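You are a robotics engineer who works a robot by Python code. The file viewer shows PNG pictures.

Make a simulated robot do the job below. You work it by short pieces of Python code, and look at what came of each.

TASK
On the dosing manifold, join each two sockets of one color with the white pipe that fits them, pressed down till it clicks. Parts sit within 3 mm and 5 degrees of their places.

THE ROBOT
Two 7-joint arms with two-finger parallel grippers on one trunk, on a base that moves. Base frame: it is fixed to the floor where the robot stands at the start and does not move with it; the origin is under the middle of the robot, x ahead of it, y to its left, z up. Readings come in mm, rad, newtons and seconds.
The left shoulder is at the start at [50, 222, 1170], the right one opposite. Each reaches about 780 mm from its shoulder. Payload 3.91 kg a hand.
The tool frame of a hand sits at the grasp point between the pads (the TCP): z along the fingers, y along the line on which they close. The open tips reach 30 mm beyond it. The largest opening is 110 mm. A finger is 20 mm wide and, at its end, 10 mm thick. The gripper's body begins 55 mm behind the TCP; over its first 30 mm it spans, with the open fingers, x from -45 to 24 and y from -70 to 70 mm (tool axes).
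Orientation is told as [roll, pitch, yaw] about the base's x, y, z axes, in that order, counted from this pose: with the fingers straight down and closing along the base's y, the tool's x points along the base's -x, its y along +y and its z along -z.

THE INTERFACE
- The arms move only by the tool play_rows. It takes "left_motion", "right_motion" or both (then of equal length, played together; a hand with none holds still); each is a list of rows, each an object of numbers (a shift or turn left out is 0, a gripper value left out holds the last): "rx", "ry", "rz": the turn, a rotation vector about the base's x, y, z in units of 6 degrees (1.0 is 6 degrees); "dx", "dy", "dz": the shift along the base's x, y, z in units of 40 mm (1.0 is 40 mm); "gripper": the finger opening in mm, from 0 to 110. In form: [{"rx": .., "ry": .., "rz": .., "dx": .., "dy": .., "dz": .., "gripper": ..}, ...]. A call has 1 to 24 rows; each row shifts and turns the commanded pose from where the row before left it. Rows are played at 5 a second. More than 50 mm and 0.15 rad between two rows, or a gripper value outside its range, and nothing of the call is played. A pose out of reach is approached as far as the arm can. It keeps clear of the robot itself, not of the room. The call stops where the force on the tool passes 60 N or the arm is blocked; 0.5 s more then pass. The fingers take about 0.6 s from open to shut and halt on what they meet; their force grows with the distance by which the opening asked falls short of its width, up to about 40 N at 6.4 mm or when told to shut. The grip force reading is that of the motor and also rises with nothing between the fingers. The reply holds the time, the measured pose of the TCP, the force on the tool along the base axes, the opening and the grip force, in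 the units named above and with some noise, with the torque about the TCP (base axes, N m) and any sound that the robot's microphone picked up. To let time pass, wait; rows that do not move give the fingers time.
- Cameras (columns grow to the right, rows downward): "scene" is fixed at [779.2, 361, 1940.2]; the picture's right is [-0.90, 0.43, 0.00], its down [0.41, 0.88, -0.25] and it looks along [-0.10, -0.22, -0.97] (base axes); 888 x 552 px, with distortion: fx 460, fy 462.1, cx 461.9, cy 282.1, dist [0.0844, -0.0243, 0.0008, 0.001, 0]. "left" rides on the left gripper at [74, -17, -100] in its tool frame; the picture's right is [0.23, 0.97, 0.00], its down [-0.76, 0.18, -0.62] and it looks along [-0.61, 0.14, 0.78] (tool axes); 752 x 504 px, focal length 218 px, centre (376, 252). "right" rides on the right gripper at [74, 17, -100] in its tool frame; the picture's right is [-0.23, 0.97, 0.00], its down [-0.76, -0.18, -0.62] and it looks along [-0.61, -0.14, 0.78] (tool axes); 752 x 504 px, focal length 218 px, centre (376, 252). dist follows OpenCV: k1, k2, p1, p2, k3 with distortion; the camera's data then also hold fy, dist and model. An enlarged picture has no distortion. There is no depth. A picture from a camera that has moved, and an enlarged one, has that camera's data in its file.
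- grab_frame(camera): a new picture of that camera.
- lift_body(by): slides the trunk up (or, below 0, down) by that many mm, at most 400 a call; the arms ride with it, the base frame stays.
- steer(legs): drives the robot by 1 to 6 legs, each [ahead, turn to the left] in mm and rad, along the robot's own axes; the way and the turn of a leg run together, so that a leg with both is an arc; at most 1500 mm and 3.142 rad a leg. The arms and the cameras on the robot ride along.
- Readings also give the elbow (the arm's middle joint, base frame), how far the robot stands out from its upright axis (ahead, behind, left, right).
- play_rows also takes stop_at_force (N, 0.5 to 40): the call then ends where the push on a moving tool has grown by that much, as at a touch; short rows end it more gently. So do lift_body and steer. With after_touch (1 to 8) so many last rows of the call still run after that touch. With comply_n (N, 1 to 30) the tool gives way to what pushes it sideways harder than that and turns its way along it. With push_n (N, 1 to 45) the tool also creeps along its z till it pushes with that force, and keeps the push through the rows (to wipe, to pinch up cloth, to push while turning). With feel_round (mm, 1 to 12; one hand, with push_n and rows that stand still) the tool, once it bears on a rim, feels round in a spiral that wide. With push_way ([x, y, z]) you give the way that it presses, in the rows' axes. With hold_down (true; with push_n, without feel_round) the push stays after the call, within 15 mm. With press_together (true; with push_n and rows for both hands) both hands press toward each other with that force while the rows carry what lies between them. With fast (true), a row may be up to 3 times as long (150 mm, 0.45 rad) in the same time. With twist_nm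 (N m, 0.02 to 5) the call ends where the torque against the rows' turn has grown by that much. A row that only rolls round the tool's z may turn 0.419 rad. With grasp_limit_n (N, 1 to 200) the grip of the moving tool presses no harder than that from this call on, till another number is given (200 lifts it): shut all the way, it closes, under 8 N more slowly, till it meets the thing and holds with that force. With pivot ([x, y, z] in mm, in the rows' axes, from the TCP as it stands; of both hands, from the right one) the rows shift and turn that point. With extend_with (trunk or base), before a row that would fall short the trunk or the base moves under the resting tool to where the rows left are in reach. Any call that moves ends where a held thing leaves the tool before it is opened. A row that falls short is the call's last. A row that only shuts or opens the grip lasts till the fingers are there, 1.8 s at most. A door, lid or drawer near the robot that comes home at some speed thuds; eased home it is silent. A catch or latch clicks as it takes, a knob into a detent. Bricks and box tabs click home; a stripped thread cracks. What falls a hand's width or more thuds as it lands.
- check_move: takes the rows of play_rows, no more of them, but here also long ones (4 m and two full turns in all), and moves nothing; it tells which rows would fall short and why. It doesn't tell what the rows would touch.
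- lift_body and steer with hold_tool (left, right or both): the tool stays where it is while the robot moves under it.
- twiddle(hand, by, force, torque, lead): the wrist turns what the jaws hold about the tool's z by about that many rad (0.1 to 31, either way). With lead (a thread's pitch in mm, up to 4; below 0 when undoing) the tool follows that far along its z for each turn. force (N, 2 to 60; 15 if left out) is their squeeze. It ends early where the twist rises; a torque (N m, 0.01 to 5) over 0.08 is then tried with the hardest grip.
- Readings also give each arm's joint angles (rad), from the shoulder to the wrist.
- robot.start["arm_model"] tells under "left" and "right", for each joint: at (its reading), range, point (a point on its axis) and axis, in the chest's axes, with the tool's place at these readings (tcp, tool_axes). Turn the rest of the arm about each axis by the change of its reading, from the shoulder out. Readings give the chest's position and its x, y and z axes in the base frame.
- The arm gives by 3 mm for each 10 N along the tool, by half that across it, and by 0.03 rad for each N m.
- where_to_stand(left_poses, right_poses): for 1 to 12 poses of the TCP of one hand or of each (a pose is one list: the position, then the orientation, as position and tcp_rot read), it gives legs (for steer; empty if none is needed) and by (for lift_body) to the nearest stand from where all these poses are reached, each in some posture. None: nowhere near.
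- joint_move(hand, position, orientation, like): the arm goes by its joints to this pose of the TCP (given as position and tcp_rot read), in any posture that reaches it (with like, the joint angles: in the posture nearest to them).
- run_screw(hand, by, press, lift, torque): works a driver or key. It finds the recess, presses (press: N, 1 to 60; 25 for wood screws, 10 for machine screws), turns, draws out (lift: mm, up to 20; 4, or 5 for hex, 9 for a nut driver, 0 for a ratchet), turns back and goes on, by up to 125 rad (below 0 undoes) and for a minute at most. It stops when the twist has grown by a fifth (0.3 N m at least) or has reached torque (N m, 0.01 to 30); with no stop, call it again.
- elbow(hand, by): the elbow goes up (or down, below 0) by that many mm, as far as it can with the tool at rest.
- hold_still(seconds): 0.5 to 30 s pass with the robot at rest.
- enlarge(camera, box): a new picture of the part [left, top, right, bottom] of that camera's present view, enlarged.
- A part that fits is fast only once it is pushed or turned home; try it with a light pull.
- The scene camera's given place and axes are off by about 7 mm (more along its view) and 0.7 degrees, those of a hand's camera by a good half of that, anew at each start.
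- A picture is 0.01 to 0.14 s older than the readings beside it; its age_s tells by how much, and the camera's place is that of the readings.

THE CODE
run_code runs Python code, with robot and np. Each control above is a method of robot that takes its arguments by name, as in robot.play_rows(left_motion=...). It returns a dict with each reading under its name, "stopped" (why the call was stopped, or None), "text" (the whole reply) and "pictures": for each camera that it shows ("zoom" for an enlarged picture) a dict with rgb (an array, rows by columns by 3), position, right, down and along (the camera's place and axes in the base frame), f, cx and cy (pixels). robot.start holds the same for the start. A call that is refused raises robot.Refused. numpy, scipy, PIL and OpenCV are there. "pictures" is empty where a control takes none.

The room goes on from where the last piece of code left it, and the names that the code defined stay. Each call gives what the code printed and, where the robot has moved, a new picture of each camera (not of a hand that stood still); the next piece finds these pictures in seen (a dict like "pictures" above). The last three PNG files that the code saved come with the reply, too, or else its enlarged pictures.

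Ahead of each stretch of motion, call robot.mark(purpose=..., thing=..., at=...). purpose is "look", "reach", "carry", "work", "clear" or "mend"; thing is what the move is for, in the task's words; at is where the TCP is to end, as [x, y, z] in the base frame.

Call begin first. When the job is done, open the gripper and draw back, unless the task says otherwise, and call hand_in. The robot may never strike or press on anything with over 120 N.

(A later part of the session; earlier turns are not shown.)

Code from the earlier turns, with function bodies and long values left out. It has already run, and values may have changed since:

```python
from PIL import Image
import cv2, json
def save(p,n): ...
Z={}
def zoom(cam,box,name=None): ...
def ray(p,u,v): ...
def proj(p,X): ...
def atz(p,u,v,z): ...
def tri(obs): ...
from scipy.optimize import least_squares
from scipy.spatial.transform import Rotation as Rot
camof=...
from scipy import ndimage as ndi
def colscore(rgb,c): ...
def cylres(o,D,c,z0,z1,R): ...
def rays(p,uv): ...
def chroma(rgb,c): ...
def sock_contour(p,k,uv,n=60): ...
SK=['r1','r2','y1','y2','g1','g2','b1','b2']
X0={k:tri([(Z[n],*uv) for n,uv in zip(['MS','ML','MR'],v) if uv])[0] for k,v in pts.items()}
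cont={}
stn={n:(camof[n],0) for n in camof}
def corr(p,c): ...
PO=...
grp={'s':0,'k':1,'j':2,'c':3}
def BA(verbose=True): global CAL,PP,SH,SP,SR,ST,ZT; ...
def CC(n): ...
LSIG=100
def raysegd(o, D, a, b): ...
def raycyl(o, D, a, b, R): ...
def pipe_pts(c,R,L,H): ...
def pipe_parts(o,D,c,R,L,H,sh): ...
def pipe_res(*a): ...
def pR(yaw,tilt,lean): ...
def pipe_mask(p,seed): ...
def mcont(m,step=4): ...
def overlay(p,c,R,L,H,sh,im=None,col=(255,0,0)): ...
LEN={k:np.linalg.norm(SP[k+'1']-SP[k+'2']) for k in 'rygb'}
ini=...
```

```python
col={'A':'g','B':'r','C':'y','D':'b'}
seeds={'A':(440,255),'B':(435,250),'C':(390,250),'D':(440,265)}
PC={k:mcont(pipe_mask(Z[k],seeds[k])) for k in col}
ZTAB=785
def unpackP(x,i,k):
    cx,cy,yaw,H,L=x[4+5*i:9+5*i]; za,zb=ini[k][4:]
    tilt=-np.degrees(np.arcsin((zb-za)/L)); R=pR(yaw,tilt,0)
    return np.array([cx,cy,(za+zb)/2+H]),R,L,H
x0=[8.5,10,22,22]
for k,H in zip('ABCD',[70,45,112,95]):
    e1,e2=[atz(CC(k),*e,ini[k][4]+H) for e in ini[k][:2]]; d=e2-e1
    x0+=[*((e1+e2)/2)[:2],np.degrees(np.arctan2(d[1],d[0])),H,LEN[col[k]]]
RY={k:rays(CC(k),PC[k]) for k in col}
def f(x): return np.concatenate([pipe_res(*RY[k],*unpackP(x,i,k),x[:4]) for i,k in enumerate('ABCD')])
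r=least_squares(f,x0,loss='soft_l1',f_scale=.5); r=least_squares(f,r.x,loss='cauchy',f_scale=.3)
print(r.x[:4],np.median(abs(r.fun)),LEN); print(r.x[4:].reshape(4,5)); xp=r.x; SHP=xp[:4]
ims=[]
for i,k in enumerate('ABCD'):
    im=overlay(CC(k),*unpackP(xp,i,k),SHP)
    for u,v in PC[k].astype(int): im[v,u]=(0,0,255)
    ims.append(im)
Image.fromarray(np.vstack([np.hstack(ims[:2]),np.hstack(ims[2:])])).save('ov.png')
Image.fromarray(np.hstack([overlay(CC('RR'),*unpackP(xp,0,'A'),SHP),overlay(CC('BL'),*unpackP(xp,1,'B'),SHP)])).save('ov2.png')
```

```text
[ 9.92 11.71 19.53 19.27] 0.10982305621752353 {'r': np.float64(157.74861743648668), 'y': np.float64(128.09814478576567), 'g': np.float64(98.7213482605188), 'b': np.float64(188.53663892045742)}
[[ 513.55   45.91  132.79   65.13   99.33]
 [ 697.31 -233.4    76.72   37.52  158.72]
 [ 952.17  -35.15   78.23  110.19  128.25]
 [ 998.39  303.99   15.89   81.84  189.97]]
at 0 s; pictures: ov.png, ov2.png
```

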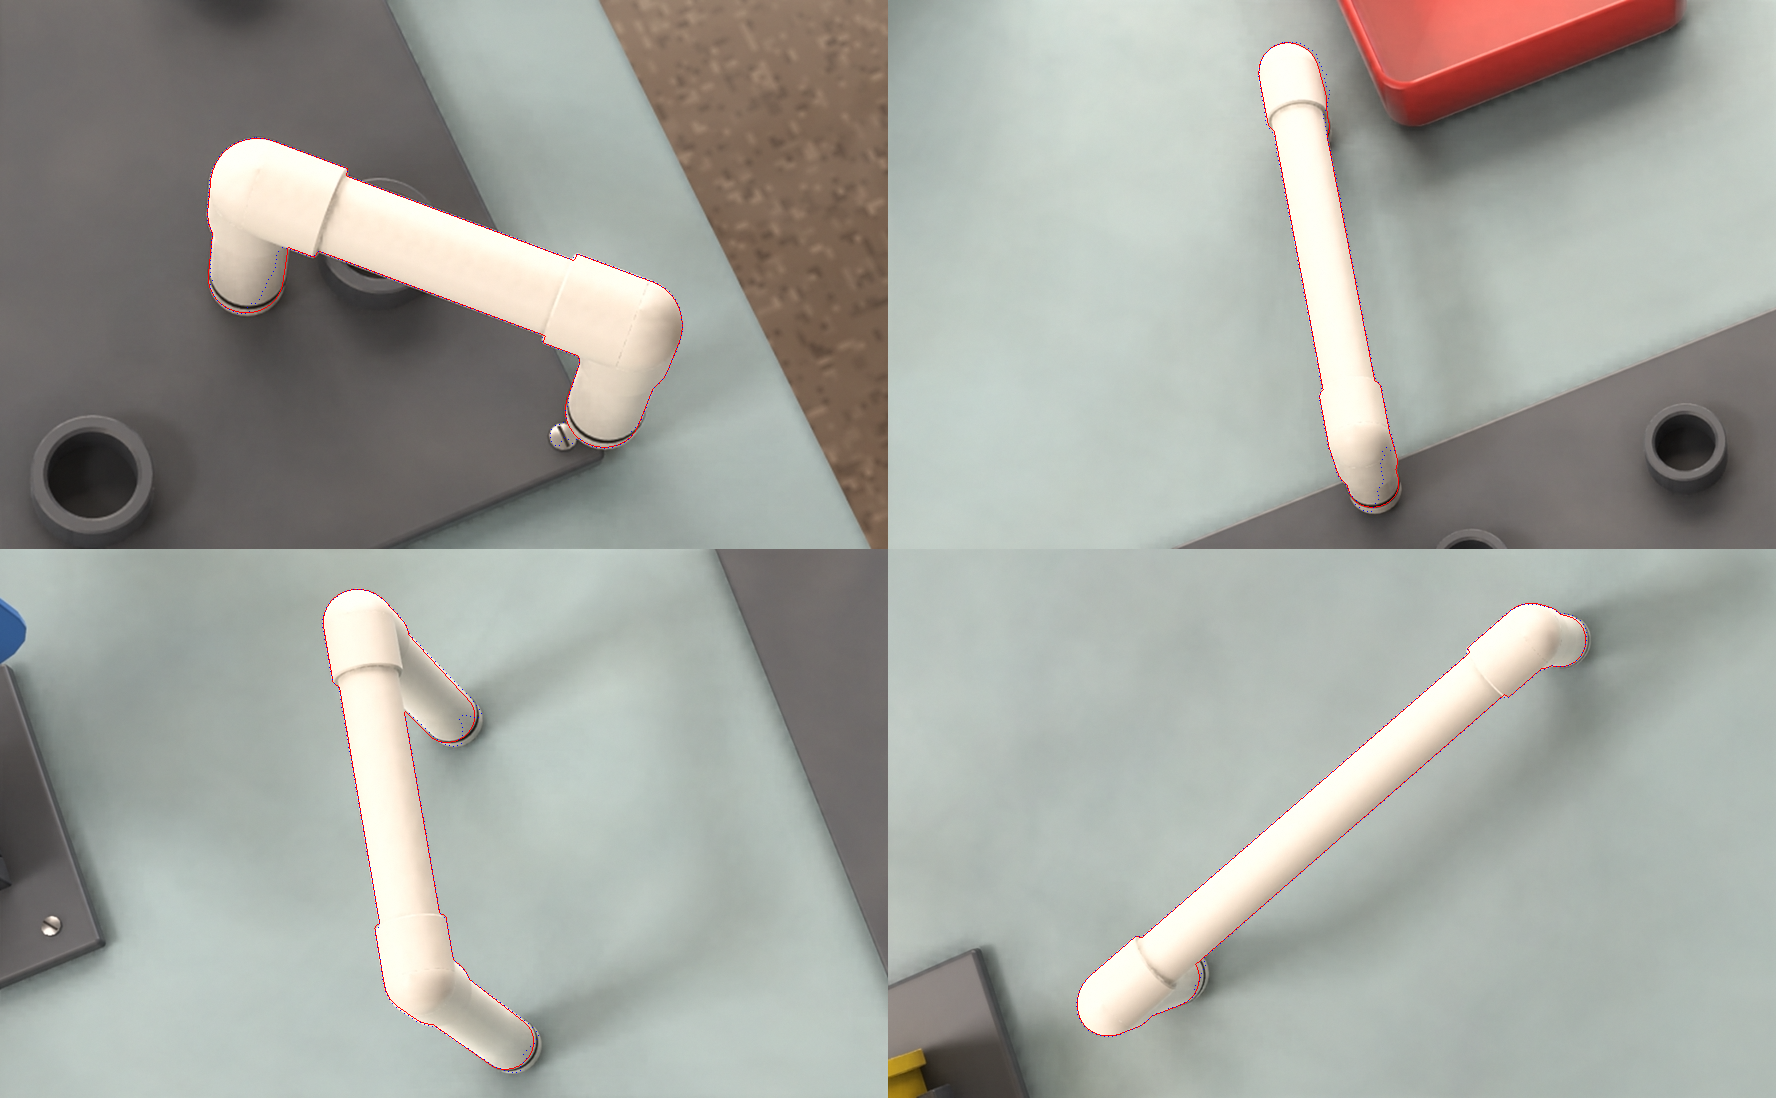

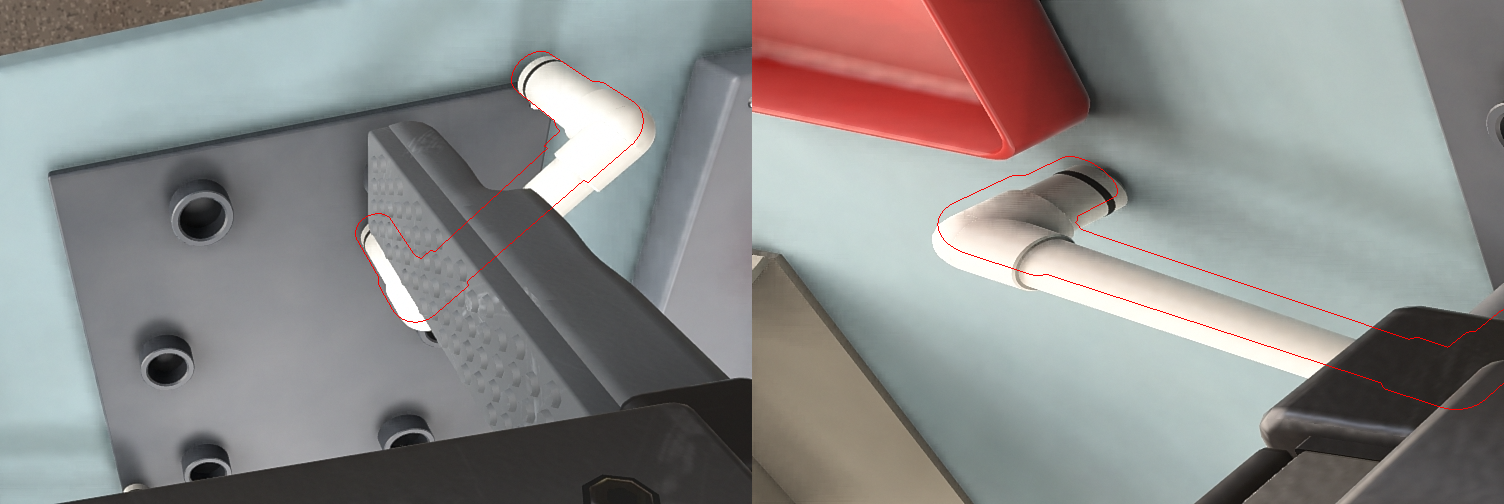

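```python
def sil_pts(p,c,R,L,H,sh,step=2.5):
    r,re,le,lv=sh; e1,e2,f1,f2=pipe_pts(c,R,L,H); ax,up=R[:,0],R[:,2]; o=p['position']; P=[]
    def cyl(a,b,rr):
        u=(b-a)/np.linalg.norm(b-a); w=o-a; w=w-(w@u)*u; d=np.linalg.norm(w); w/=d; v=np.cross(u,w)
        if d>rr:
            ca=rr/d; sa=np.sqrt(1-ca*ca)
            for t in np.linspace(0,1,int(np.linalg.norm(b-a)/step)+2):
                for s in (1,-1): P.append(a+(b-a)*t+rr*(ca*w+s*sa*v))
        return u,w,v
    cyl(e1,e2,r)
    for e,f_,s in ((e1,f1,1),(e2,f2,-1)):
        u,w,v=cyl(e,f_,r)
        for t in np.linspace(0,2*np.pi,60,endpoint=False): P.append(f_+r*(np.cos(t)*w+np.sin(t)*v))
        cyl(e,e+s*ax*(le-1),re); cyl(e,e-up*(lv-1),re)
        w=o-e; d=np.linalg.norm(w); w/=d; a=np.cross(w,[.3,.5,.1]); a/=np.linalg.norm(a); b=np.cross(w,a); ca=re/d; sa=np.sqrt(1-ca*ca)
        for t in np.linspace(0,2*np.pi,50,endpoint=False): P.append(e+re*(ca*w+sa*(np.cos(t)*a+np.sin(t)*b)))
    P=np.array(P); uv=proj(p,P); F=lambda q: pipe_res(*rays(p,q),c,R,L,H,sh)
    e=F(uv); k=e>-0.03; uv=uv[k]; P=P[k]
    g=np.stack([F(uv+[.5,0])-F(uv-[.5,0]),F(uv+[0,.5])-F(uv-[0,.5])],1); mmpp=np.linalg.norm(g,axis=1)
    return uv,g/(mmpp[:,None]+1e-12),mmpp,P
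def find_edges(p,c,R,L,H,sh,rng,mask=None,thr=3):
    uv,n,mmpp,P=sil_pts(p,c,R,L,H,sh); Hh,W=p['rgb'].shape[:2]
    f=p['rgb'].astype(float); ch=ndi.gaussian_filter(np.clip(f[...,0]-f[...,1],-25,12)*1.5+np.minimum(f[...,0],f[...,2]+35),0.6); out=[]
    for q,nn,m in zip(uv,n,mmpp):
        w=min(max(rng/max(m,1e-3),2.5),40); s=np.arange(-w-1,w+1.01,.25); Q=q+s[:,None]*nn
        if Q.min()<1 or Q[:,0].max()>W-2 or Q[:,1].max()>Hh-2: continue
        if mask is not None and mask[Q[:,1].astype(int),Q[:,0].astype(int)].any(): continue
        pr=ndi.map_coordinates(ch,[Q[:,1],Q[:,0]],order=1); g=-ndi.gaussian_filter1d(pr,2.5,order=1,mode='nearest')*4
        j=np.argmax(g)
        if j<4 or j>len(g)-5 or g[j]<thr or pr[max(j-8,0)]<110: continue
        dj=(g[j-1]-g[j+1])/(2*(g[j-1]-2*g[j]+g[j+1])); out.append(q+nn*(s[j]+.25*dj))
    return np.array(out).reshape(-1,2)
def fit_pipe(cams,v0,sig,masks=None,sh=None,rngs=(4,2,1),freesh=False):
    # v: cx,cy,cz,yaw,tilt,lean,L,H ; sig: prior sd
    sh=np.array(SHP if sh is None else sh,float); v0=np.r_[v0,sh]; sig=np.r_[sig,[1,1,3,3] if freesh else [1e-3]*4]; v=v0.copy(); masks=masks or [None]*len(cams)
    U=lambda v:(v[:3],pR(*v[3:6]),v[6],v[7],v[8:12])
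    for rng in rngs:
        E=[find_edges(p,*U(v),rng,m) for p,m in zip(cams,masks)]; RY=[rays(p,e) for p,e in zip(cams,E)]; sc=max(rng/5,.15)
        def f(v):
            e=np.concatenate([pipe_res(*ry,*U(v)) for ry in RY])
            return np.r_[np.sign(e)*sc*np.sqrt(np.log1p((e/sc)**2))/.4,(v-v0)/sig]
        r=least_squares(f,v,method='lm',x_scale=np.minimum(sig,1)); v=r.x
    sd=np.sqrt(np.diag(np.linalg.inv(r.jac.T@r.jac)))
    ims=[]
    for p,e in zip(cams,E):
        im=p['rgb'].copy()
        for q in sil_pts(p,*U(v),step=1)[0]:
            if abs(q).max()<5000: cv2.circle(im,(int(round(q[0])),int(round(q[1]))),0,(255,0,0),-1)
        for q in e: cv2.circle(im,(int(round(q[0])),int(round(q[1]))),1,(0,0,255),-1)
        ims.append(im)
    print('fit',v,'\n sd',sd[:8],'med res',np.median(abs(r.fun[:-12]))*.4,[len(e) for e in E])
    return v,ims
def poly(p,*ps):
    m=np.zeros(p['rgb'].shape[:2],np.uint8)
    for q in ps: cv2.fillPoly(m,[np.array(q,np.int32)],1)
    return m>0
def sheet(ims,name,cols=2):
    h=max(i.shape[0] for i in ims); w=max(i.shape[1] for i in ims); cols=min(cols,len(ims)); rows=-(-len(ims)//cols); o=np.zeros((h*rows,w*cols,3),np.uint8)
    for i,im in enumerate(ims): o[i//cols*h:i//cols*h+im.shape[0],i%cols*w:i%cols*w+im.shape[1]]=im
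    Image.fromarray(o).save(name)
vA,iA=fit_pipe([CC('A'),CC('RR'),CC('RL')],[515,48,863,132.8,0,0,98.7,72],[10,10,10,3,3,3,2,10],[None,poly(Z['RR'],[(368,130),(430,120),(490,188),(528,188),(752,400),(450,450),(430,330),(368,225)]),poly(Z['RL'],[(480,180),(545,183),(550,280),(400,400)])],freesh=True)
SHP=vA[8:12]
vB,iB=fit_pipe([CC('B'),CC('BL')],[698,-228,836,76.7,-2.2,0,157.7,48],[10,10,10,3,3,3,2,10],[None,poly(Z['BL'],[(640,305),(752,305),(752,504),(500,504),(505,420)])])
vC,iC=fit_pipe([CC('C')],[950.6,-31.5,905,78.2,0,0,128.1,120],[10,10,10,3,.1,.1,.1,10])
vD,iD=fit_pipe([CC('D')],[995.5,304.7,881,15.9,0,0,188.5,96],[10,10,10,3,.1,.1,.1,10])
sheet(iA+iB[:1],'ov.png'); sheet(iB[1:]+iC+iD,'ov2.png')
```

```text
fit [515.    47.68 861.93 132.81  -0.13   0.28  98.71  66.76   9.92  11.74  19.53  19.27] 
 sd [0.05 0.05 0.1  0.05 0.07 0.06 0.07 0.18] med res 0.05574250938257458 [226, 153, 84]
fit [ 697.94 -228.95  834.07   76.8    -2.91    0.07  158.02   42.23    9.92   11.74   19.53   19.27] 
 sd [0.04 0.11 0.11 0.04 0.13 0.15 0.23 0.22] med res 0.044945412486768484 [209, 140]
fit [951.43 -33.06 899.97  78.14   0.24   0.35 128.09 109.45   9.92  11.74  19.53  19.27] 
 sd [0.19 0.42 1.08 0.04 0.08 0.07 0.1  0.6 ] med res 0.048930723688919486 [305]
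fit [996.98 304.38 873.9   15.89   0.1   -0.1  188.5   85.97   9.92  11.74  19.53  19.27] 
 sd [0.2  0.06 0.8  0.03 0.09 0.06 0.1  0.82] med res 0.04726432189769464 [277]
at 0 s; pictures: ov.png, ov2.png
```

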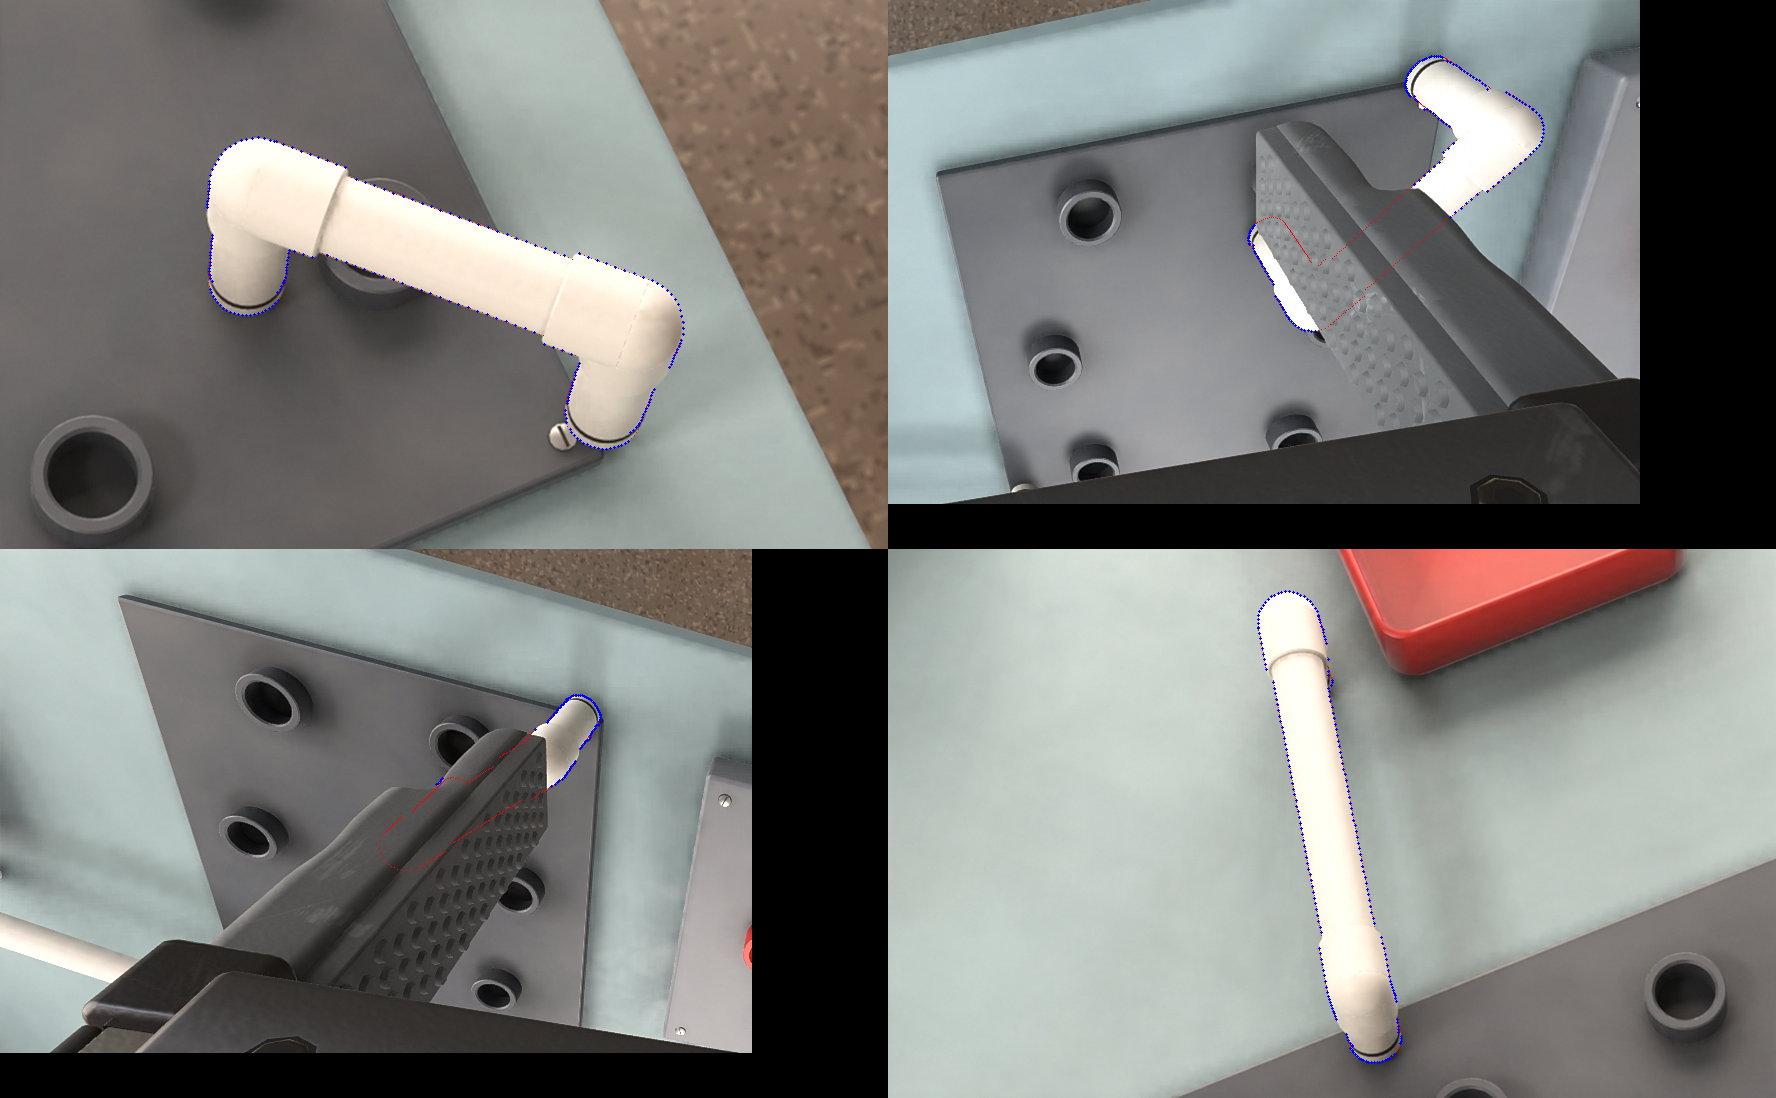

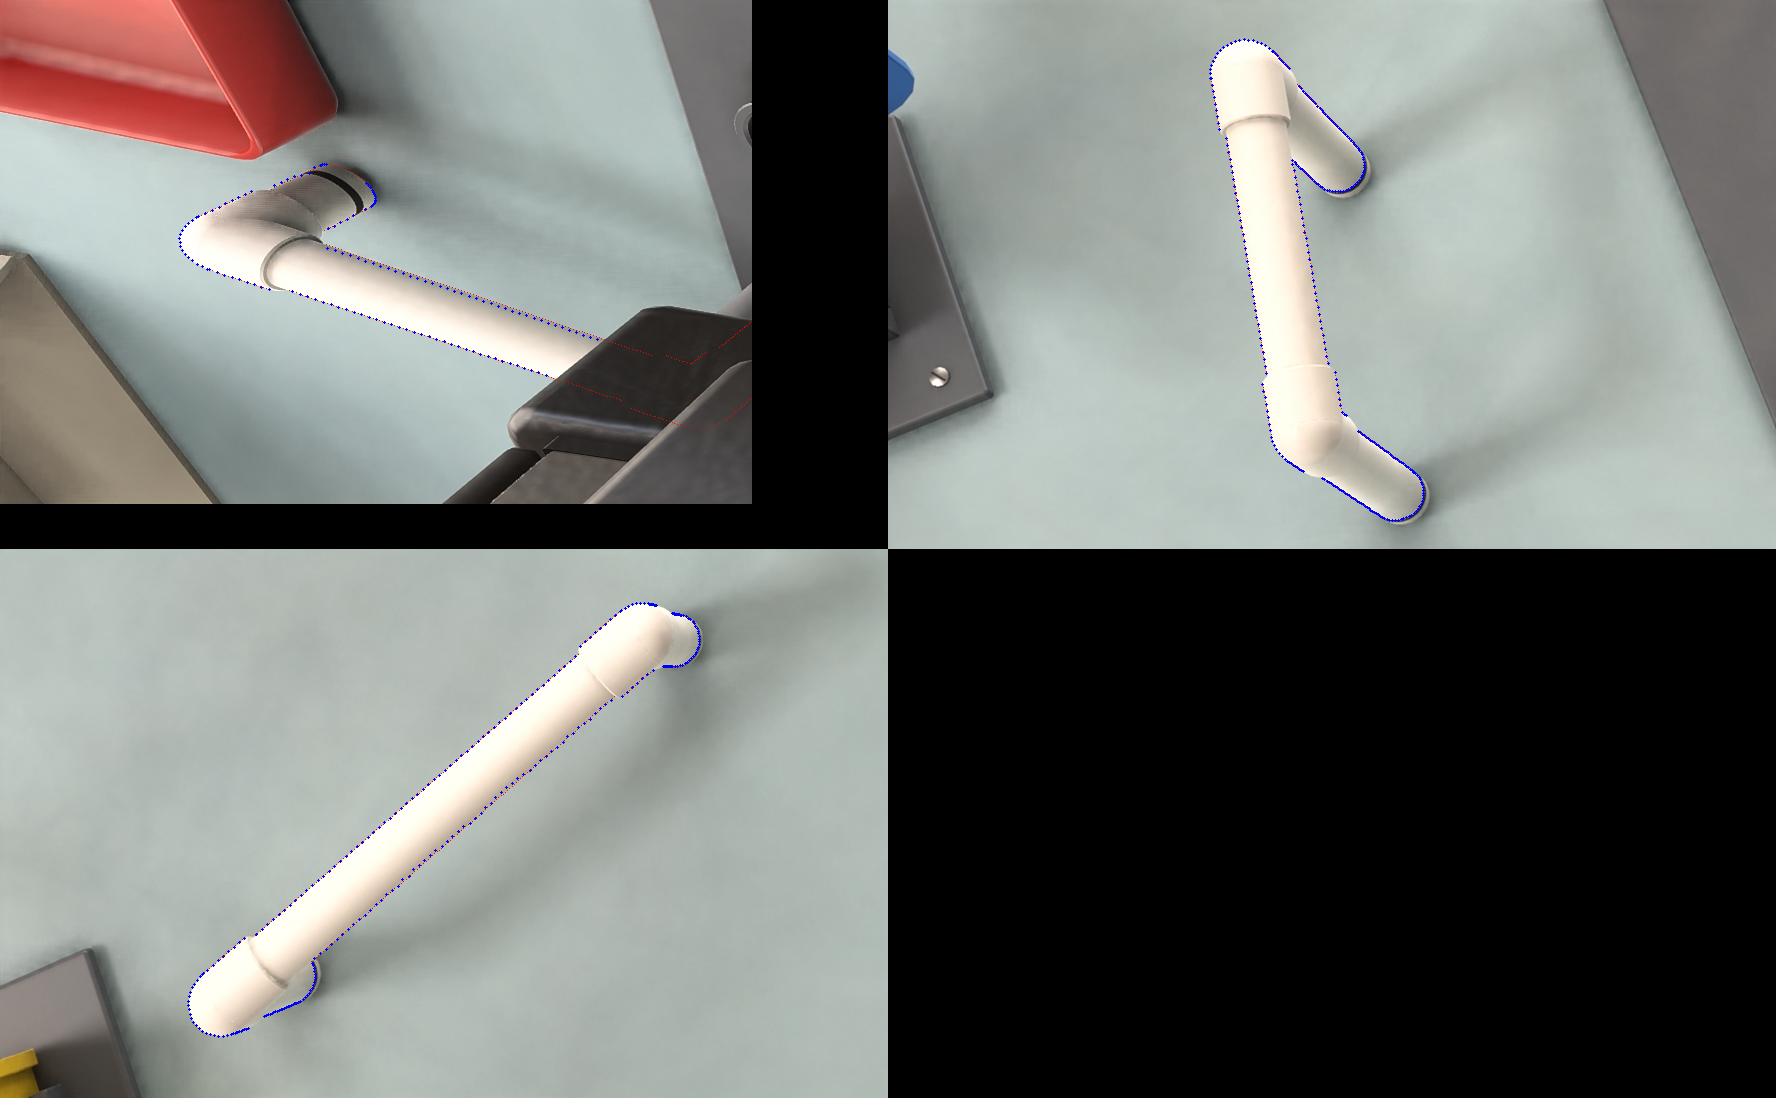

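```python
R0=np.diag([-1.,1,-1])
def RT(rpy): return Rot.from_euler('xyz',rpy).as_matrix()@R0
def rpy(R): return Rot.from_matrix(R@R0.T).as_euler('xyz')
def ori(yaw,pitch=0,roll=0): return RT(np.radians([roll,pitch,yaw]))
def pose(p,R): return [float(a) for a in np.r_[p,rpy(R)]]
def wts(**k):
    try:
        r=robot.where_to_stand(**k); print(r['text'])
    except Exception as e: print('ref',e)
wts(left_poses=[pose([997,304,898],ori(15.9))])
wts(left_poses=[pose([997,304,898],ori(15.9,-20))])
wts(left_poses=[pose([997,304,898],ori(15.9,-35))])
wts(left_poses=[pose([997,304,898],ori(15.9,-50))])
wts(right_poses=[pose([951,-33,922],ori(78))])
wts(right_poses=[pose([951,-33,922],ori(78,0,30))])
wts(right_poses=[pose([698,-229,854],ori(76.8)),pose([601,292,877],ori(88))])
wts(left_poses=[pose([698,-229,854],ori(76.8)),pose([601,292,877],ori(88))])
print(ori(15.9,-35)[:,2],ori(78,0,30)[:,2])
print(json.dumps(robot.start['arm_model']['right'],default=lambda a:np.array(a).tolist()))
zoom('scene',[500,0,888,330],'base')
```

```text
legs: [[0.0, 0.644], [375.0, 0.0], [0.0, -1.691]]
by: -300.0
legs: [[0.0, 0.464], [335.4, 0.0], [0.0, -1.511]]
by: -300.0
legs: [[0.0, 0.588], [270.4, 0.0], [0.0, -1.635]]
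by: 0.0
legs: [[0.0, 0.321], [237.2, 0.0], [0.0, -0.845]]
by: -100.0
legs: [[225.0, 0.0], [0.0, 1.047]]
by: 0.0
legs: None
by: None
legs: [[0.0, 0.464], [335.4, 0.0], [0.0, -0.464]]
by: 0.0
legs: [[0.0, -0.644], [375.0, 0.0], [0.0, 0.644]]
by: 0.0
[ 0.55  0.16 -0.82] [-0.49  0.1  -0.87]
{"at": [1.63363, 0.64787, -1.36607, 1.95425, -1.43187, 1.77448, -1.81427], "range": [[-1.15192, 2.96706], [-0.40143, 2.56563], [-2.56563, 2.56563], [0.03491, 2.51327], [-2.86234, 2.86234], [-2.00713, 2.00713], [-3.00197, 3.00197]], "point": [[50.0, -157.8, 0.0], [50.0, -222.2, 0.0], [121.0, -276.1, 4.5], [298.4, -386.2, 19.7], [339.3, -304.1, 41.2], [385.8, -118.1, 81.1], [385.9, -118.0, 26.1]], "axis": [[0.0, -1.0, 0.0], [0.0629, 0.0, -0.998], [0.7958, -0.6035, 0.0501], [-0.184, -0.162, 0.9695], [0.2374, 0.9498, 0.2038], [-0.9701, 0.2426, -0.0006], [0.001, 0.0014, -1.0]], "slides": [false, false, false, false, false, false, false], "tcp": [386.0, -117.8, -108.9], "tool_axes": [[-1.0, 0.0016, -0.001], [0.0016, 1.0, 0.0014], [0.001, 0.0014, -1.0]]}
at 0 s; pictures: scene, base.png
```

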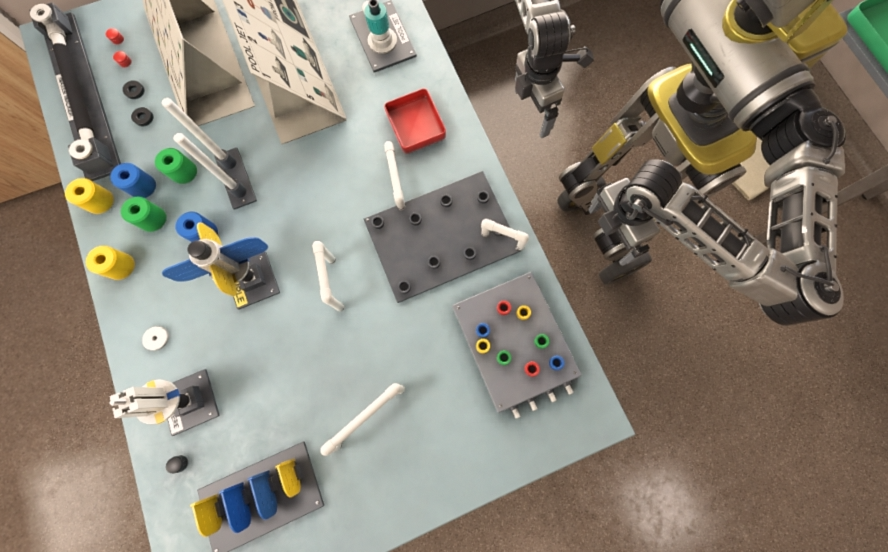

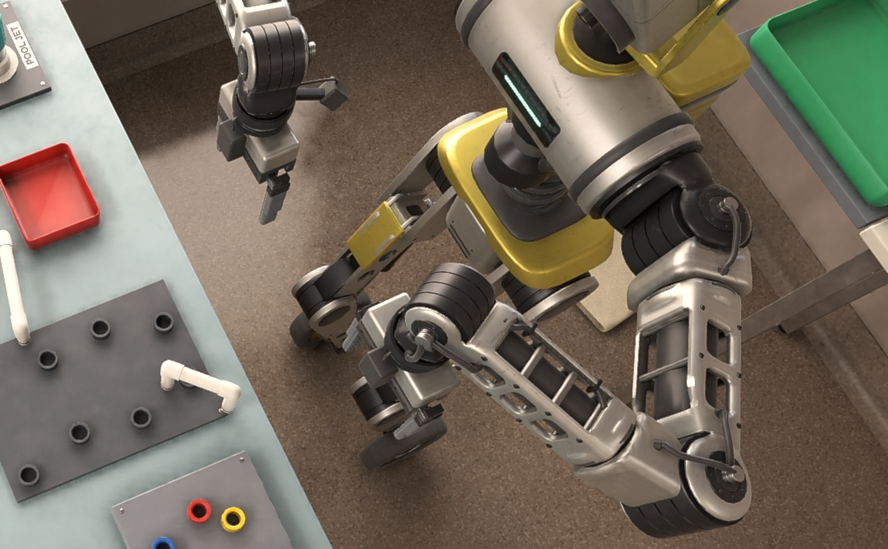

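```python
zoom('scene',[580,50,780,220],'hip'); zoom('scene',[540,100,700,290],'legs')
stn['hip']=stn['legs']=stn['base']=('scene',0)
wts(left_poses=[pose([1030,304,898],ori(15.9))])
wts(left_poses=[pose([960,304,898],ori(15.9))])
wts(left_poses=[pose([930,304,898],ori(15.9))])
wts(right_poses=[pose([997,304,898],ori(15.9))])
wts(left_poses=[pose([997,304,898],ori(15.9-180))])
wts(left_poses=[pose([997,304,898],ori(15.9)),pose([606,312,926],ori(-49))])
wts(right_poses=[pose([997,304,898],ori(15.9)),pose([606,312,926],ori(-49))])
wts(right_poses=[pose([951,-33,922],ori(78)),pose([622,259,950],ori(13))])
```

```text
legs: [[0.0, 0.738], [1115.0, 0.0], [0.0, -2.309]]
by: 0.0
legs: [[0.0, 0.644], [375.0, 0.0], [0.0, -1.691]]
by: -300.0
legs: [[0.0, 0.644], [375.0, 0.0], [0.0, -1.691]]
by: -300.0
legs: [[0.0, 0.833], [1115.0, 0.0], [0.0, -0.833]]
by: 0.0
legs: [[0.0, 0.644], [375.0, 0.0], [0.0, -1.691]]
by: -300.0
legs: [[0.0, 0.464], [335.4, 0.0], [0.0, -1.511]]
by: -300.0
legs: [[0.0, 0.833], [1115.0, 0.0], [0.0, -0.833]]
by: 0.0
legs: [[225.0, 0.0], [0.0, 1.047]]
by: 0.0
at 0 s; pictures: scene, hip.png, legs.png
```

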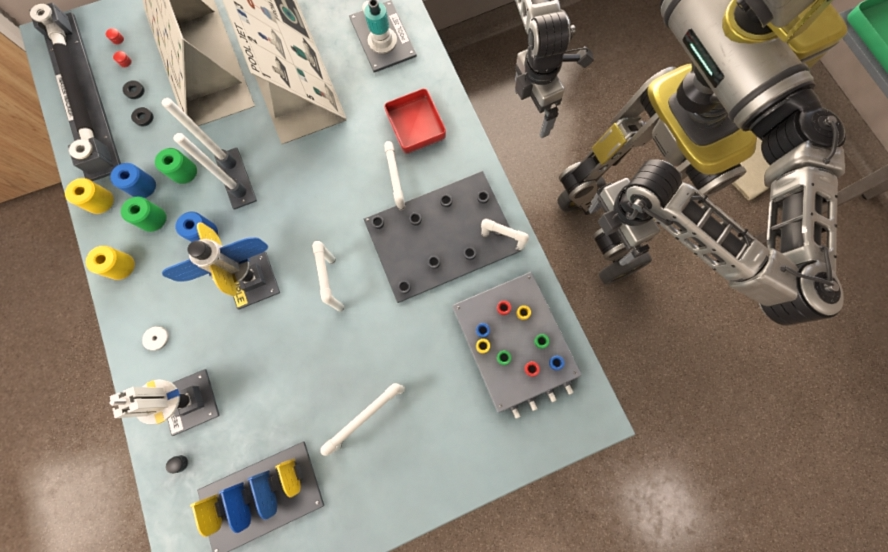

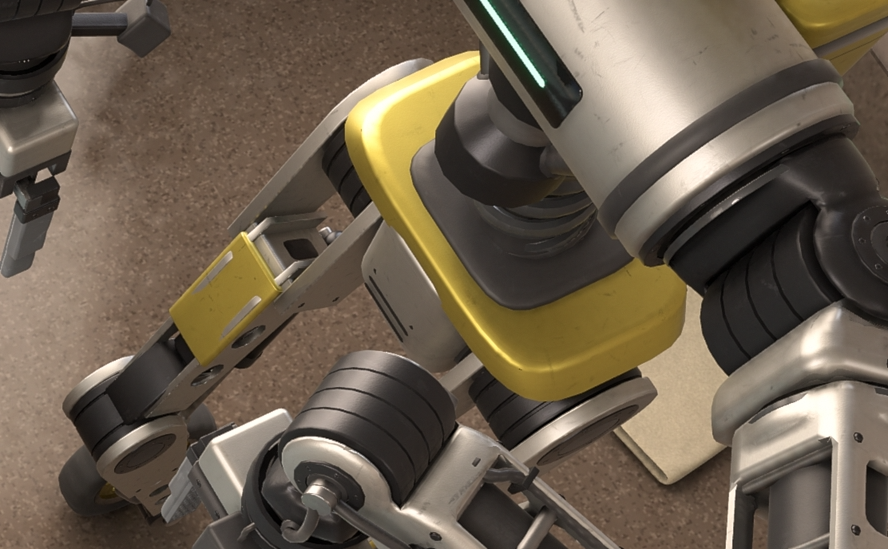

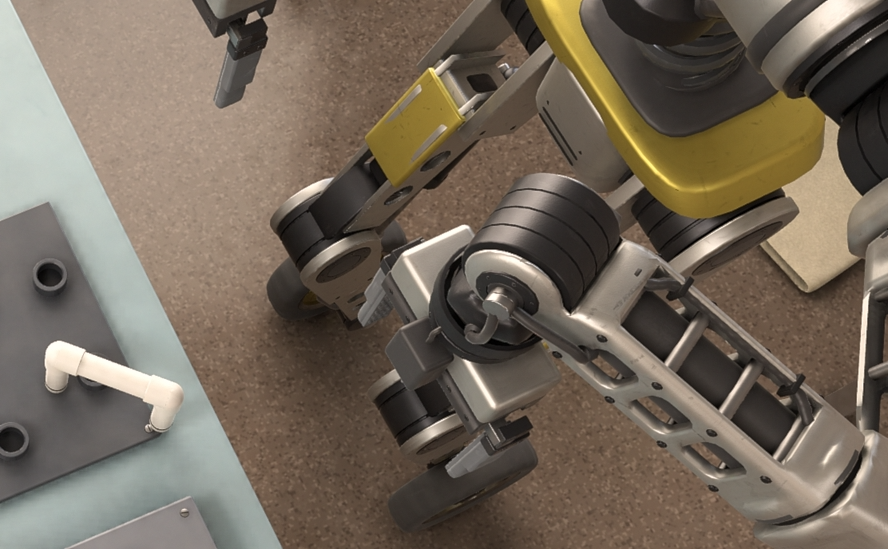

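```python
def sym(a,b):
    o1,d1=ray(*a); o2,d2=ray(*b); m=np.array([1,-1,1]); o2=o2*m; d2=d2*m
    A=np.zeros((3,3));bb=np.zeros(3)
    for o,d in((o1,d1),(o2,d2)): M=np.eye(3)-np.outer(d,d);A+=M;bb+=M@o
    X=np.linalg.solve(A,bb); return X,np.linalg.norm(np.cross(X-o1,d1))
h=CC('hip');l=CC('legs')
print('pelvis front corner',sym((h,520,378),(h,362,110)))
print('dark top corner',sym((h,510,307),(h,415,155)))
print('knee outer',sym((l,440,435),(l,302,208)))
print('knee inner',sym((l,400,395),(l,343,262)))
print('hip outer',sym((h,585,423),(h,385,105)))
for z in (650,700,750,800): print(z,atz(h,585,423,z),atz(h,520,470,z),atz(h,655,380,z))
for z in (800,850,900): print(z,atz(h,545,398,z),atz(h,675,345,z),atz(h,480,360,z),atz(h,347,125,z))
print('edge',atz(CC('S0'),423,0,787),atz(CC('S0'),634,433,787),atz(CC('S0'),390,551,787),atz(CC('S0'),150,551,787))
for n,uv in {'sign':(345,120),'sign2':(283,141),'rocket':(255,278),'pegs':(240,185),'here':(192,400),'fins':(300,445),'tray':(405,153)}.items(): print(n,atz(CC('S0'),*uv,790))
print([atz(CC('S0'),197,250,z) for z in (950,1000,1050)])
```

```text
pelvis front corner (array([ 31.83, 121.52, 911.26]), np.float64(5.300762847843466))
dark top corner (array([ 12.95,  70.09, 913.14]), np.float64(1.748314500853658))
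knee outer (array([130.68, 155.3 , 490.4 ]), np.float64(2.569754495962023))
knee inner (array([115.86,  86.17, 449.38]), np.float64(9.898347303225156))
hip outer (array([-50.37, 157.22, 829.47]), np.float64(3.580731886432523))
650 [-180.13  123.46  650.  ] [-101.52  137.51  650.  ] [-261.89  114.57  650.  ]
700 [-142.74  132.99  700.  ] [-67.19 146.49 700.  ] [-221.3   124.45  700.  ]
750 [-105.34  142.52  750.  ] [-32.87 155.47 750.  ] [-180.71  134.32  750.  ]
800 [-67.94 152.04 800.  ] [  1.46 164.44 800.  ] [-140.12  144.2   800.  ]
800 [-50.92 119.44 800.  ] [-172.46  124.75  800.  ] [-21.65  67.84 800.  ] [ -37.73 -169.29  800.  ]
850 [-14.28 130.41 850.  ] [-130.44  135.49  850.  ] [ 13.7  81.1 850. ] [  -1.68 -145.54  850.  ]
900 [ 22.37 141.38 900.  ] [-88.42 146.22 900.  ] [ 49.04  94.35 900.  ] [  34.38 -121.8   900.  ]
edge [ 397.56 -718.12  787.  ] [451.86 598.47 787.  ] [1058.67  579.96  787.  ] [1518.97  350.76  787.  ]
sign [ 754.32 -452.72  790.  ]
sign2 [ 930.73 -463.52  790.  ]
rocket [1127.59 -131.37  790.  ]
pegs [1077.83 -388.96  790.  ]
here [1352.65   87.86  790.  ]
fins [1162.47  291.89  790.  ]
tray [ 644.49 -291.25  790.  ]
[array([1169.35, -174.54,  950.  ]), array([1149.34, -146.89, 1000.  ]), array([1129.32, -119.23, 1050.  ])]
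at 0 s; pictures: none, as the robot has not moved
```

```python
last=robot.start
def cur(hand): return np.array(last[hand+'_position'],float),RT(last[hand+'_tcp_rot'])
def row(dp,rv=(0,0,0),g=None):
    d=dict(dx=dp[0]/40,dy=dp[1]/40,dz=dp[2]/40,rx=np.degrees(rv[0])/6,ry=np.degrees(rv[1])/6,rz=np.degrees(rv[2])/6)
    d={k:float(v) for k,v in d.items()}
    if g is not None: d['gripper']=float(g)
    return d
def chk(hand,poses,stand=None):
    p,R=cur(hand); rows=[]
    for it in poses:
        q,Q=np.array(it[0],float),it[1]; st=it[2] if len(it)>2 else stand
        if st is not None:
            b=last['robot x, y, heading']; M=Rot.from_euler('z',b[2]-np.radians(st[2])).as_matrix(); q=M@(q-[st[0],st[1],0])+[b[0],b[1],0]; Q=M@Q
        rows.append(row(q-p,Rot.from_matrix(Q@R.T).as_rotvec())); p,R=q,Q
    try: print(hand,robot.check_move(**{hand+'_motion':rows})['text'])
    except Exception as e: print('ref',e)
s1=(240,100,45); s2=(240,100,-60)
chk('right',[([698,-229,940],ori(-103)),([698,-229,850],ori(-103)),([698,-229,960],ori(-103)),([601,292,960],ori(-92)),([601,292,870],ori(-92)),([601,292,980],ori(-92)),([800,-50,1020],ori(-102)),([951,-33,990],ori(-102)),([951,-33,920],ori(-102)),([930,-20,1050],ori(-102)),([622,259,1070],ori(-166.5)),([622,259,945],ori(-166.5))],s1)
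chk('left',[([515,48,960],ori(-47)),([515,48,880],ori(-47)),([515,48,980],ori(-47)),([602,322,980],ori(-2)),([602,322,895],ori(-2)),([602,322,1000],ori(-2)),([997,304,970],ori(16),s2),([997,304,895],ori(16),s2),([980,304,1030],ori(16),s2),([606,312,1030],ori(-49)),([606,312,920],ori(-49))],s1)
```

```text
right every row is in reach
left left hand would fall short: row 1, 2, 3, 4, 5, 6, 7, 10, 11 (row 1: joint 2 at its end (1 is at the shoulder); short by 70.0 mm and 0.209 rad; no clear posture reaches the last pose from here; it does with the base 100.0 mm ahead and 0.0 to the left; it does with the tool turned by [-0.035, -0.524, 0.0] rad about the base axes; with extend_with the robot looks for a place from which the rows are in reach)
at 0 s; pictures: scene
```

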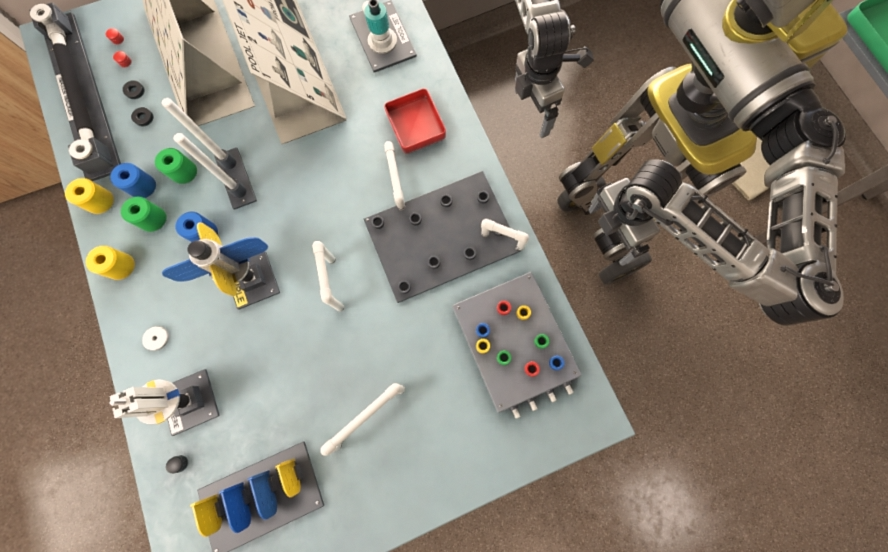

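```python
for s1 in [(240,100,20),(240,100,10),(240,60,20),(240,150,5),(240,30,15)]:
    s2=(s1[0],s1[1],-60); print(s1)
    chk('right',[([698,-229,940],ori(-103)),([698,-229,850],ori(-103)),([698,-229,960],ori(-103)),([601,292,930],ori(-92)),([601,292,870],ori(-92)),([601,292,950],ori(-92)),([515,48,960],ori(-47)),([515,48,880],ori(-47)),([515,48,980],ori(-47)),([602,322,980],ori(-2)),([602,322,895],ori(-2))],s1)
    chk('left',[([515,48,960],ori(-47)),([515,48,880],ori(-47)),([515,48,980],ori(-47)),([602,322,980],ori(-2)),([602,322,895],ori(-2)),([602,322,1000],ori(-2)),([997,304,950],ori(16),s2),([997,304,895],ori(16),s2),([960,304,1030],ori(16),s2),([606,312,1030],ori(-49)),([606,312,920],ori(-49))],s1)
```

```text
(240, 100, 20)
right right hand would fall short: row 7, 8, 9 (row 7: joint 4 at its end (1 is at the shoulder); short by 18.0 mm and 0.052 rad; another posture of the arm reaches the last pose; with extend_with the robot looks for a place from which the rows are in reach)
left left hand would fall short: row 1, 2, 3, 4 (row 1: the arm would meet the other arm; short by 113.0 mm and 0.332 rad; another posture of the arm reaches the last pose; with extend_with the robot looks for a place from which the rows are in reach)
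(240, 100, 10)
right right hand would fall short: row 4, 5, 6, 10, 11 (row 4: the arm would meet the other arm; short by 21.0 mm and 0.0 rad; no clear posture reaches the last pose from here; it does with the base 100.0 mm ahead and 0.0 to the left; it does with the tool turned by [0.052, 0.262, 0.0] rad about the base axes; with extend_with the robot looks for a place from which the rows are in reach)
left left hand would fall short: row 1, 2, 3, 4 (row 1: the arm would meet the other arm; short by 64.0 mm and 0.175 rad; another posture of the arm reaches the last pose; with extend_with the robot looks for a place from which the rows are in reach)
(240, 60, 20)
right right hand would fall short: row 10, 11 (row 10: the arm would meet the other arm; short by 12.0 mm and 0.035 rad; the last pose is in reach with the trunk moved by 50.0 mm; with extend_with the robot looks for a place from which the rows are in reach)
left left hand would fall short: row 1, 2, 3, 4 (row 1: the arm would meet the other arm; short by 69.0 mm and 0.209 rad; another posture of the arm reaches the last pose; with extend_with the robot looks for a place from which the rows are in reach)
(240, 150, 5)
right right hand would fall short: row 4, 5, 6, 10, 11 (row 4: the arm would meet the other arm; short by 5.0 mm and 0.0 rad; the last pose is in reach with the trunk moved by -200.0 mm; with extend_with the robot looks for a place from which the rows are in reach)
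left left hand would fall short: row 1, 2, 3, 4 (row 1: the arm would meet the other arm; short by 96.0 mm and 0.244 rad; another posture of the arm reaches the last pose; with extend_with the robot looks for a place from which the rows are in reach)
(240, 30, 15)
right right hand would fall short: row 4, 5, 6, 7, 10, 11 (row 4: the arm would meet the other arm; short by 53.0 mm and 0.017 rad; no clear posture reaches the last pose from here; it does with the base 100.0 mm ahead and 0.0 to the left; it does with the tool turned by [0.227, 0.122, 0.0] rad about the base axes; with extend_with the robot looks for a place from which the rows are in reach)
left left hand would fall short: row 3 (row 3: the arm would meet the other arm; short by 5.0 mm and 0.0 rad; another posture of the arm reaches the last pose; with extend_with the robot looks for a place from which the rows are in reach)
at 0 s; pictures: scene
```

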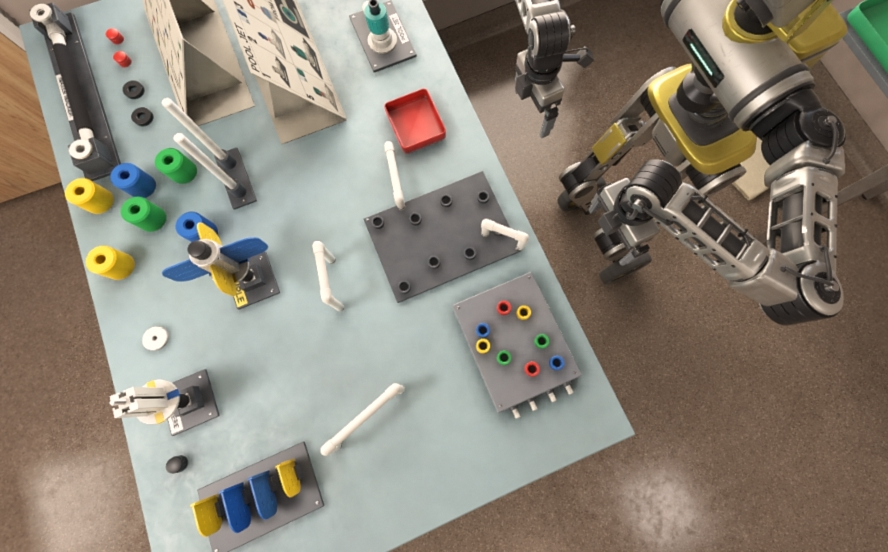

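```python
def rows_to(hand,poses,stand=None):
    p,R=cur(hand); rows=[]
    for it in poses:
        if it is None: rows.append(row([0,0,0])); continue
        q,Q=np.array(it[0],float),it[1]; st=it[2] if len(it)>2 else stand
        if st is not None:
            b=last['robot x, y, heading']; M=Rot.from_euler('z',b[2]-np.radians(st[2])).as_matrix(); q=M@(q-[st[0],st[1],0])+[b[0],b[1],0]; Q=M@Q
        rows.append(row(q-p,Rot.from_matrix(Q@R.T).as_rotvec())); p,R=q,Q
    return rows
def chk2(Lp,Rp,stand=None):
    try: print(robot.check_move(left_motion=rows_to('left',Lp,stand),right_motion=rows_to('right',Rp,stand))['text'])
    except Exception as e: print('ref',e)
for s1 in [(240,95,23),(240,85,20),(240,75,18)]:
    s2=(s1[0],s1[1],-55); s3=(s1[0],s1[1],38); print(s1)
    chk2([None,None,None,None,None,([515,48,960],ori(-47)),([515,48,880],ori(-47)),([515,48,970],ori(-47)),([602,322,970],ori(-2)),([602,322,895],ori(-2)),([602,322,1000],ori(-2))],
     [([698,-229,940],ori(-103)),([698,-229,850],ori(-103)),([601,292,930],ori(-92)),([601,292,870],ori(-92)),([620,100,1030],ori(-92)),([700,-200,1050],ori(-100)),None,None,None,None,None],s1)
    chk2([([602,322,1000],ori(-2)),([997,304,960],ori(16),s2),([997,304,895],ori(16),s2),([960,304,1030],ori(16),s2),([606,312,1030],ori(-49)),([606,312,920],ori(-49)),([606,312,1030],ori(-49),s3),([606,312,920],ori(-49),s3),([400,550,1050],ori(0),s3),None,None,None],
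     [([700,-200,1050],ori(-100)),None,None,None,None,None,None,None,([951,-33,990],ori(-102),s3),([951,-33,920],ori(-102),s3),([622,259,1070],ori(-166.5),s3),([622,259,945],ori(-166.5),s3)],s1)
```

```text
(240, 95, 23)
every row is in reach
every row is in reach
(240, 85, 20)
every row is in reach
every row is in reach
(240, 75, 18)
every row is in reach
every row is in reach
at 0 s; pictures: scene
```

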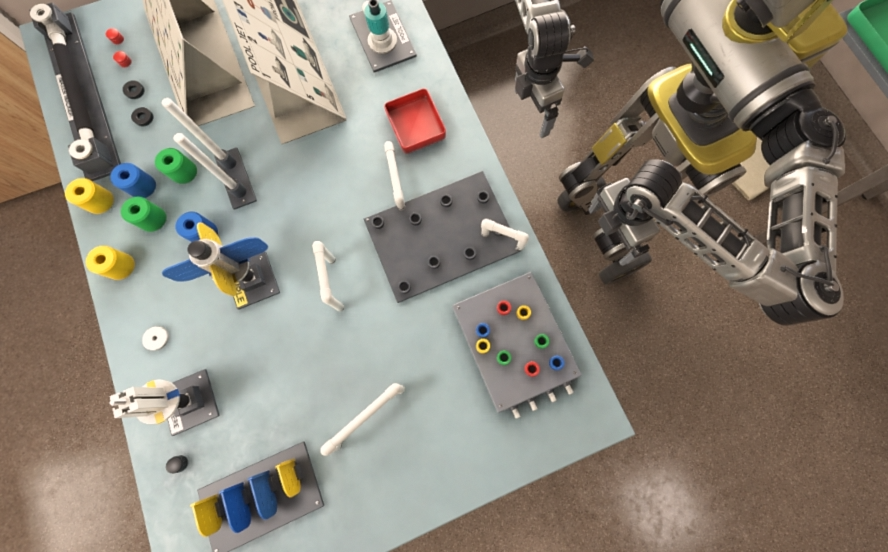

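```python
NST=0; HIST=[]
def upd(r,show=('left','right')):
    global last,NST
    last={**last,**{k:v for k,v in r.items() if k!='pictures'}}; NST+=1; HIST.append(dict(last,nst=NST))
    keep=[l for l in r['text'].split('\n') if not any(l.startswith(h) for h in ('left','right') if h not in show) and not l.startswith(('chest axes','trunk'))]
    print('\n'.join(keep)); print('--- stopped:',r['stopped']); return r
robot.mark(purpose='reach',thing='white pipe for the red sockets',at=[698,-229,850])
upd(robot.steer(legs=[[60,0.43],[198,0]]));
```

```text
time_s: 3.1
left_position: [506.3, 443.9, 1093.0]
left_tcp_rot: [-0.001, 0.0, 0.423]
left_contact_force: [-0.4, -0.3, -0.5]
left_torque: [0.01, 0.01, -0.02]
left_width: 109.7
left_grasp_force: 0.1
left_joint angles: [1.751, 0.923, -1.395, 1.972, 1.801, -1.819, 1.089]
left_elbow: [276.1, 602.3, 1208.3]
right_position: [638.8, 144.1, 1060.4]
right_tcp_rot: [0.002, 0.002, 0.421]
right_contact_force: [0.3, 0.5, -0.3]
right_torque: [0.02, 0.03, -0.02]
right_width: 110.0
right_grasp_force: 0.0
right_joint angles: [1.634, 0.648, -1.367, 1.955, -1.433, 1.775, -1.813]
right_elbow: [667.5, -137.7, 1186.1]
robot x, y, heading: [236.1, 91.8, 0.421]
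stands out: [434.0, 293.0, 512.0, 449.0]
chest position: [237.4, 93.5, 1170.1]
--- stopped: None
at 3 s; pictures: scene, right, left
```

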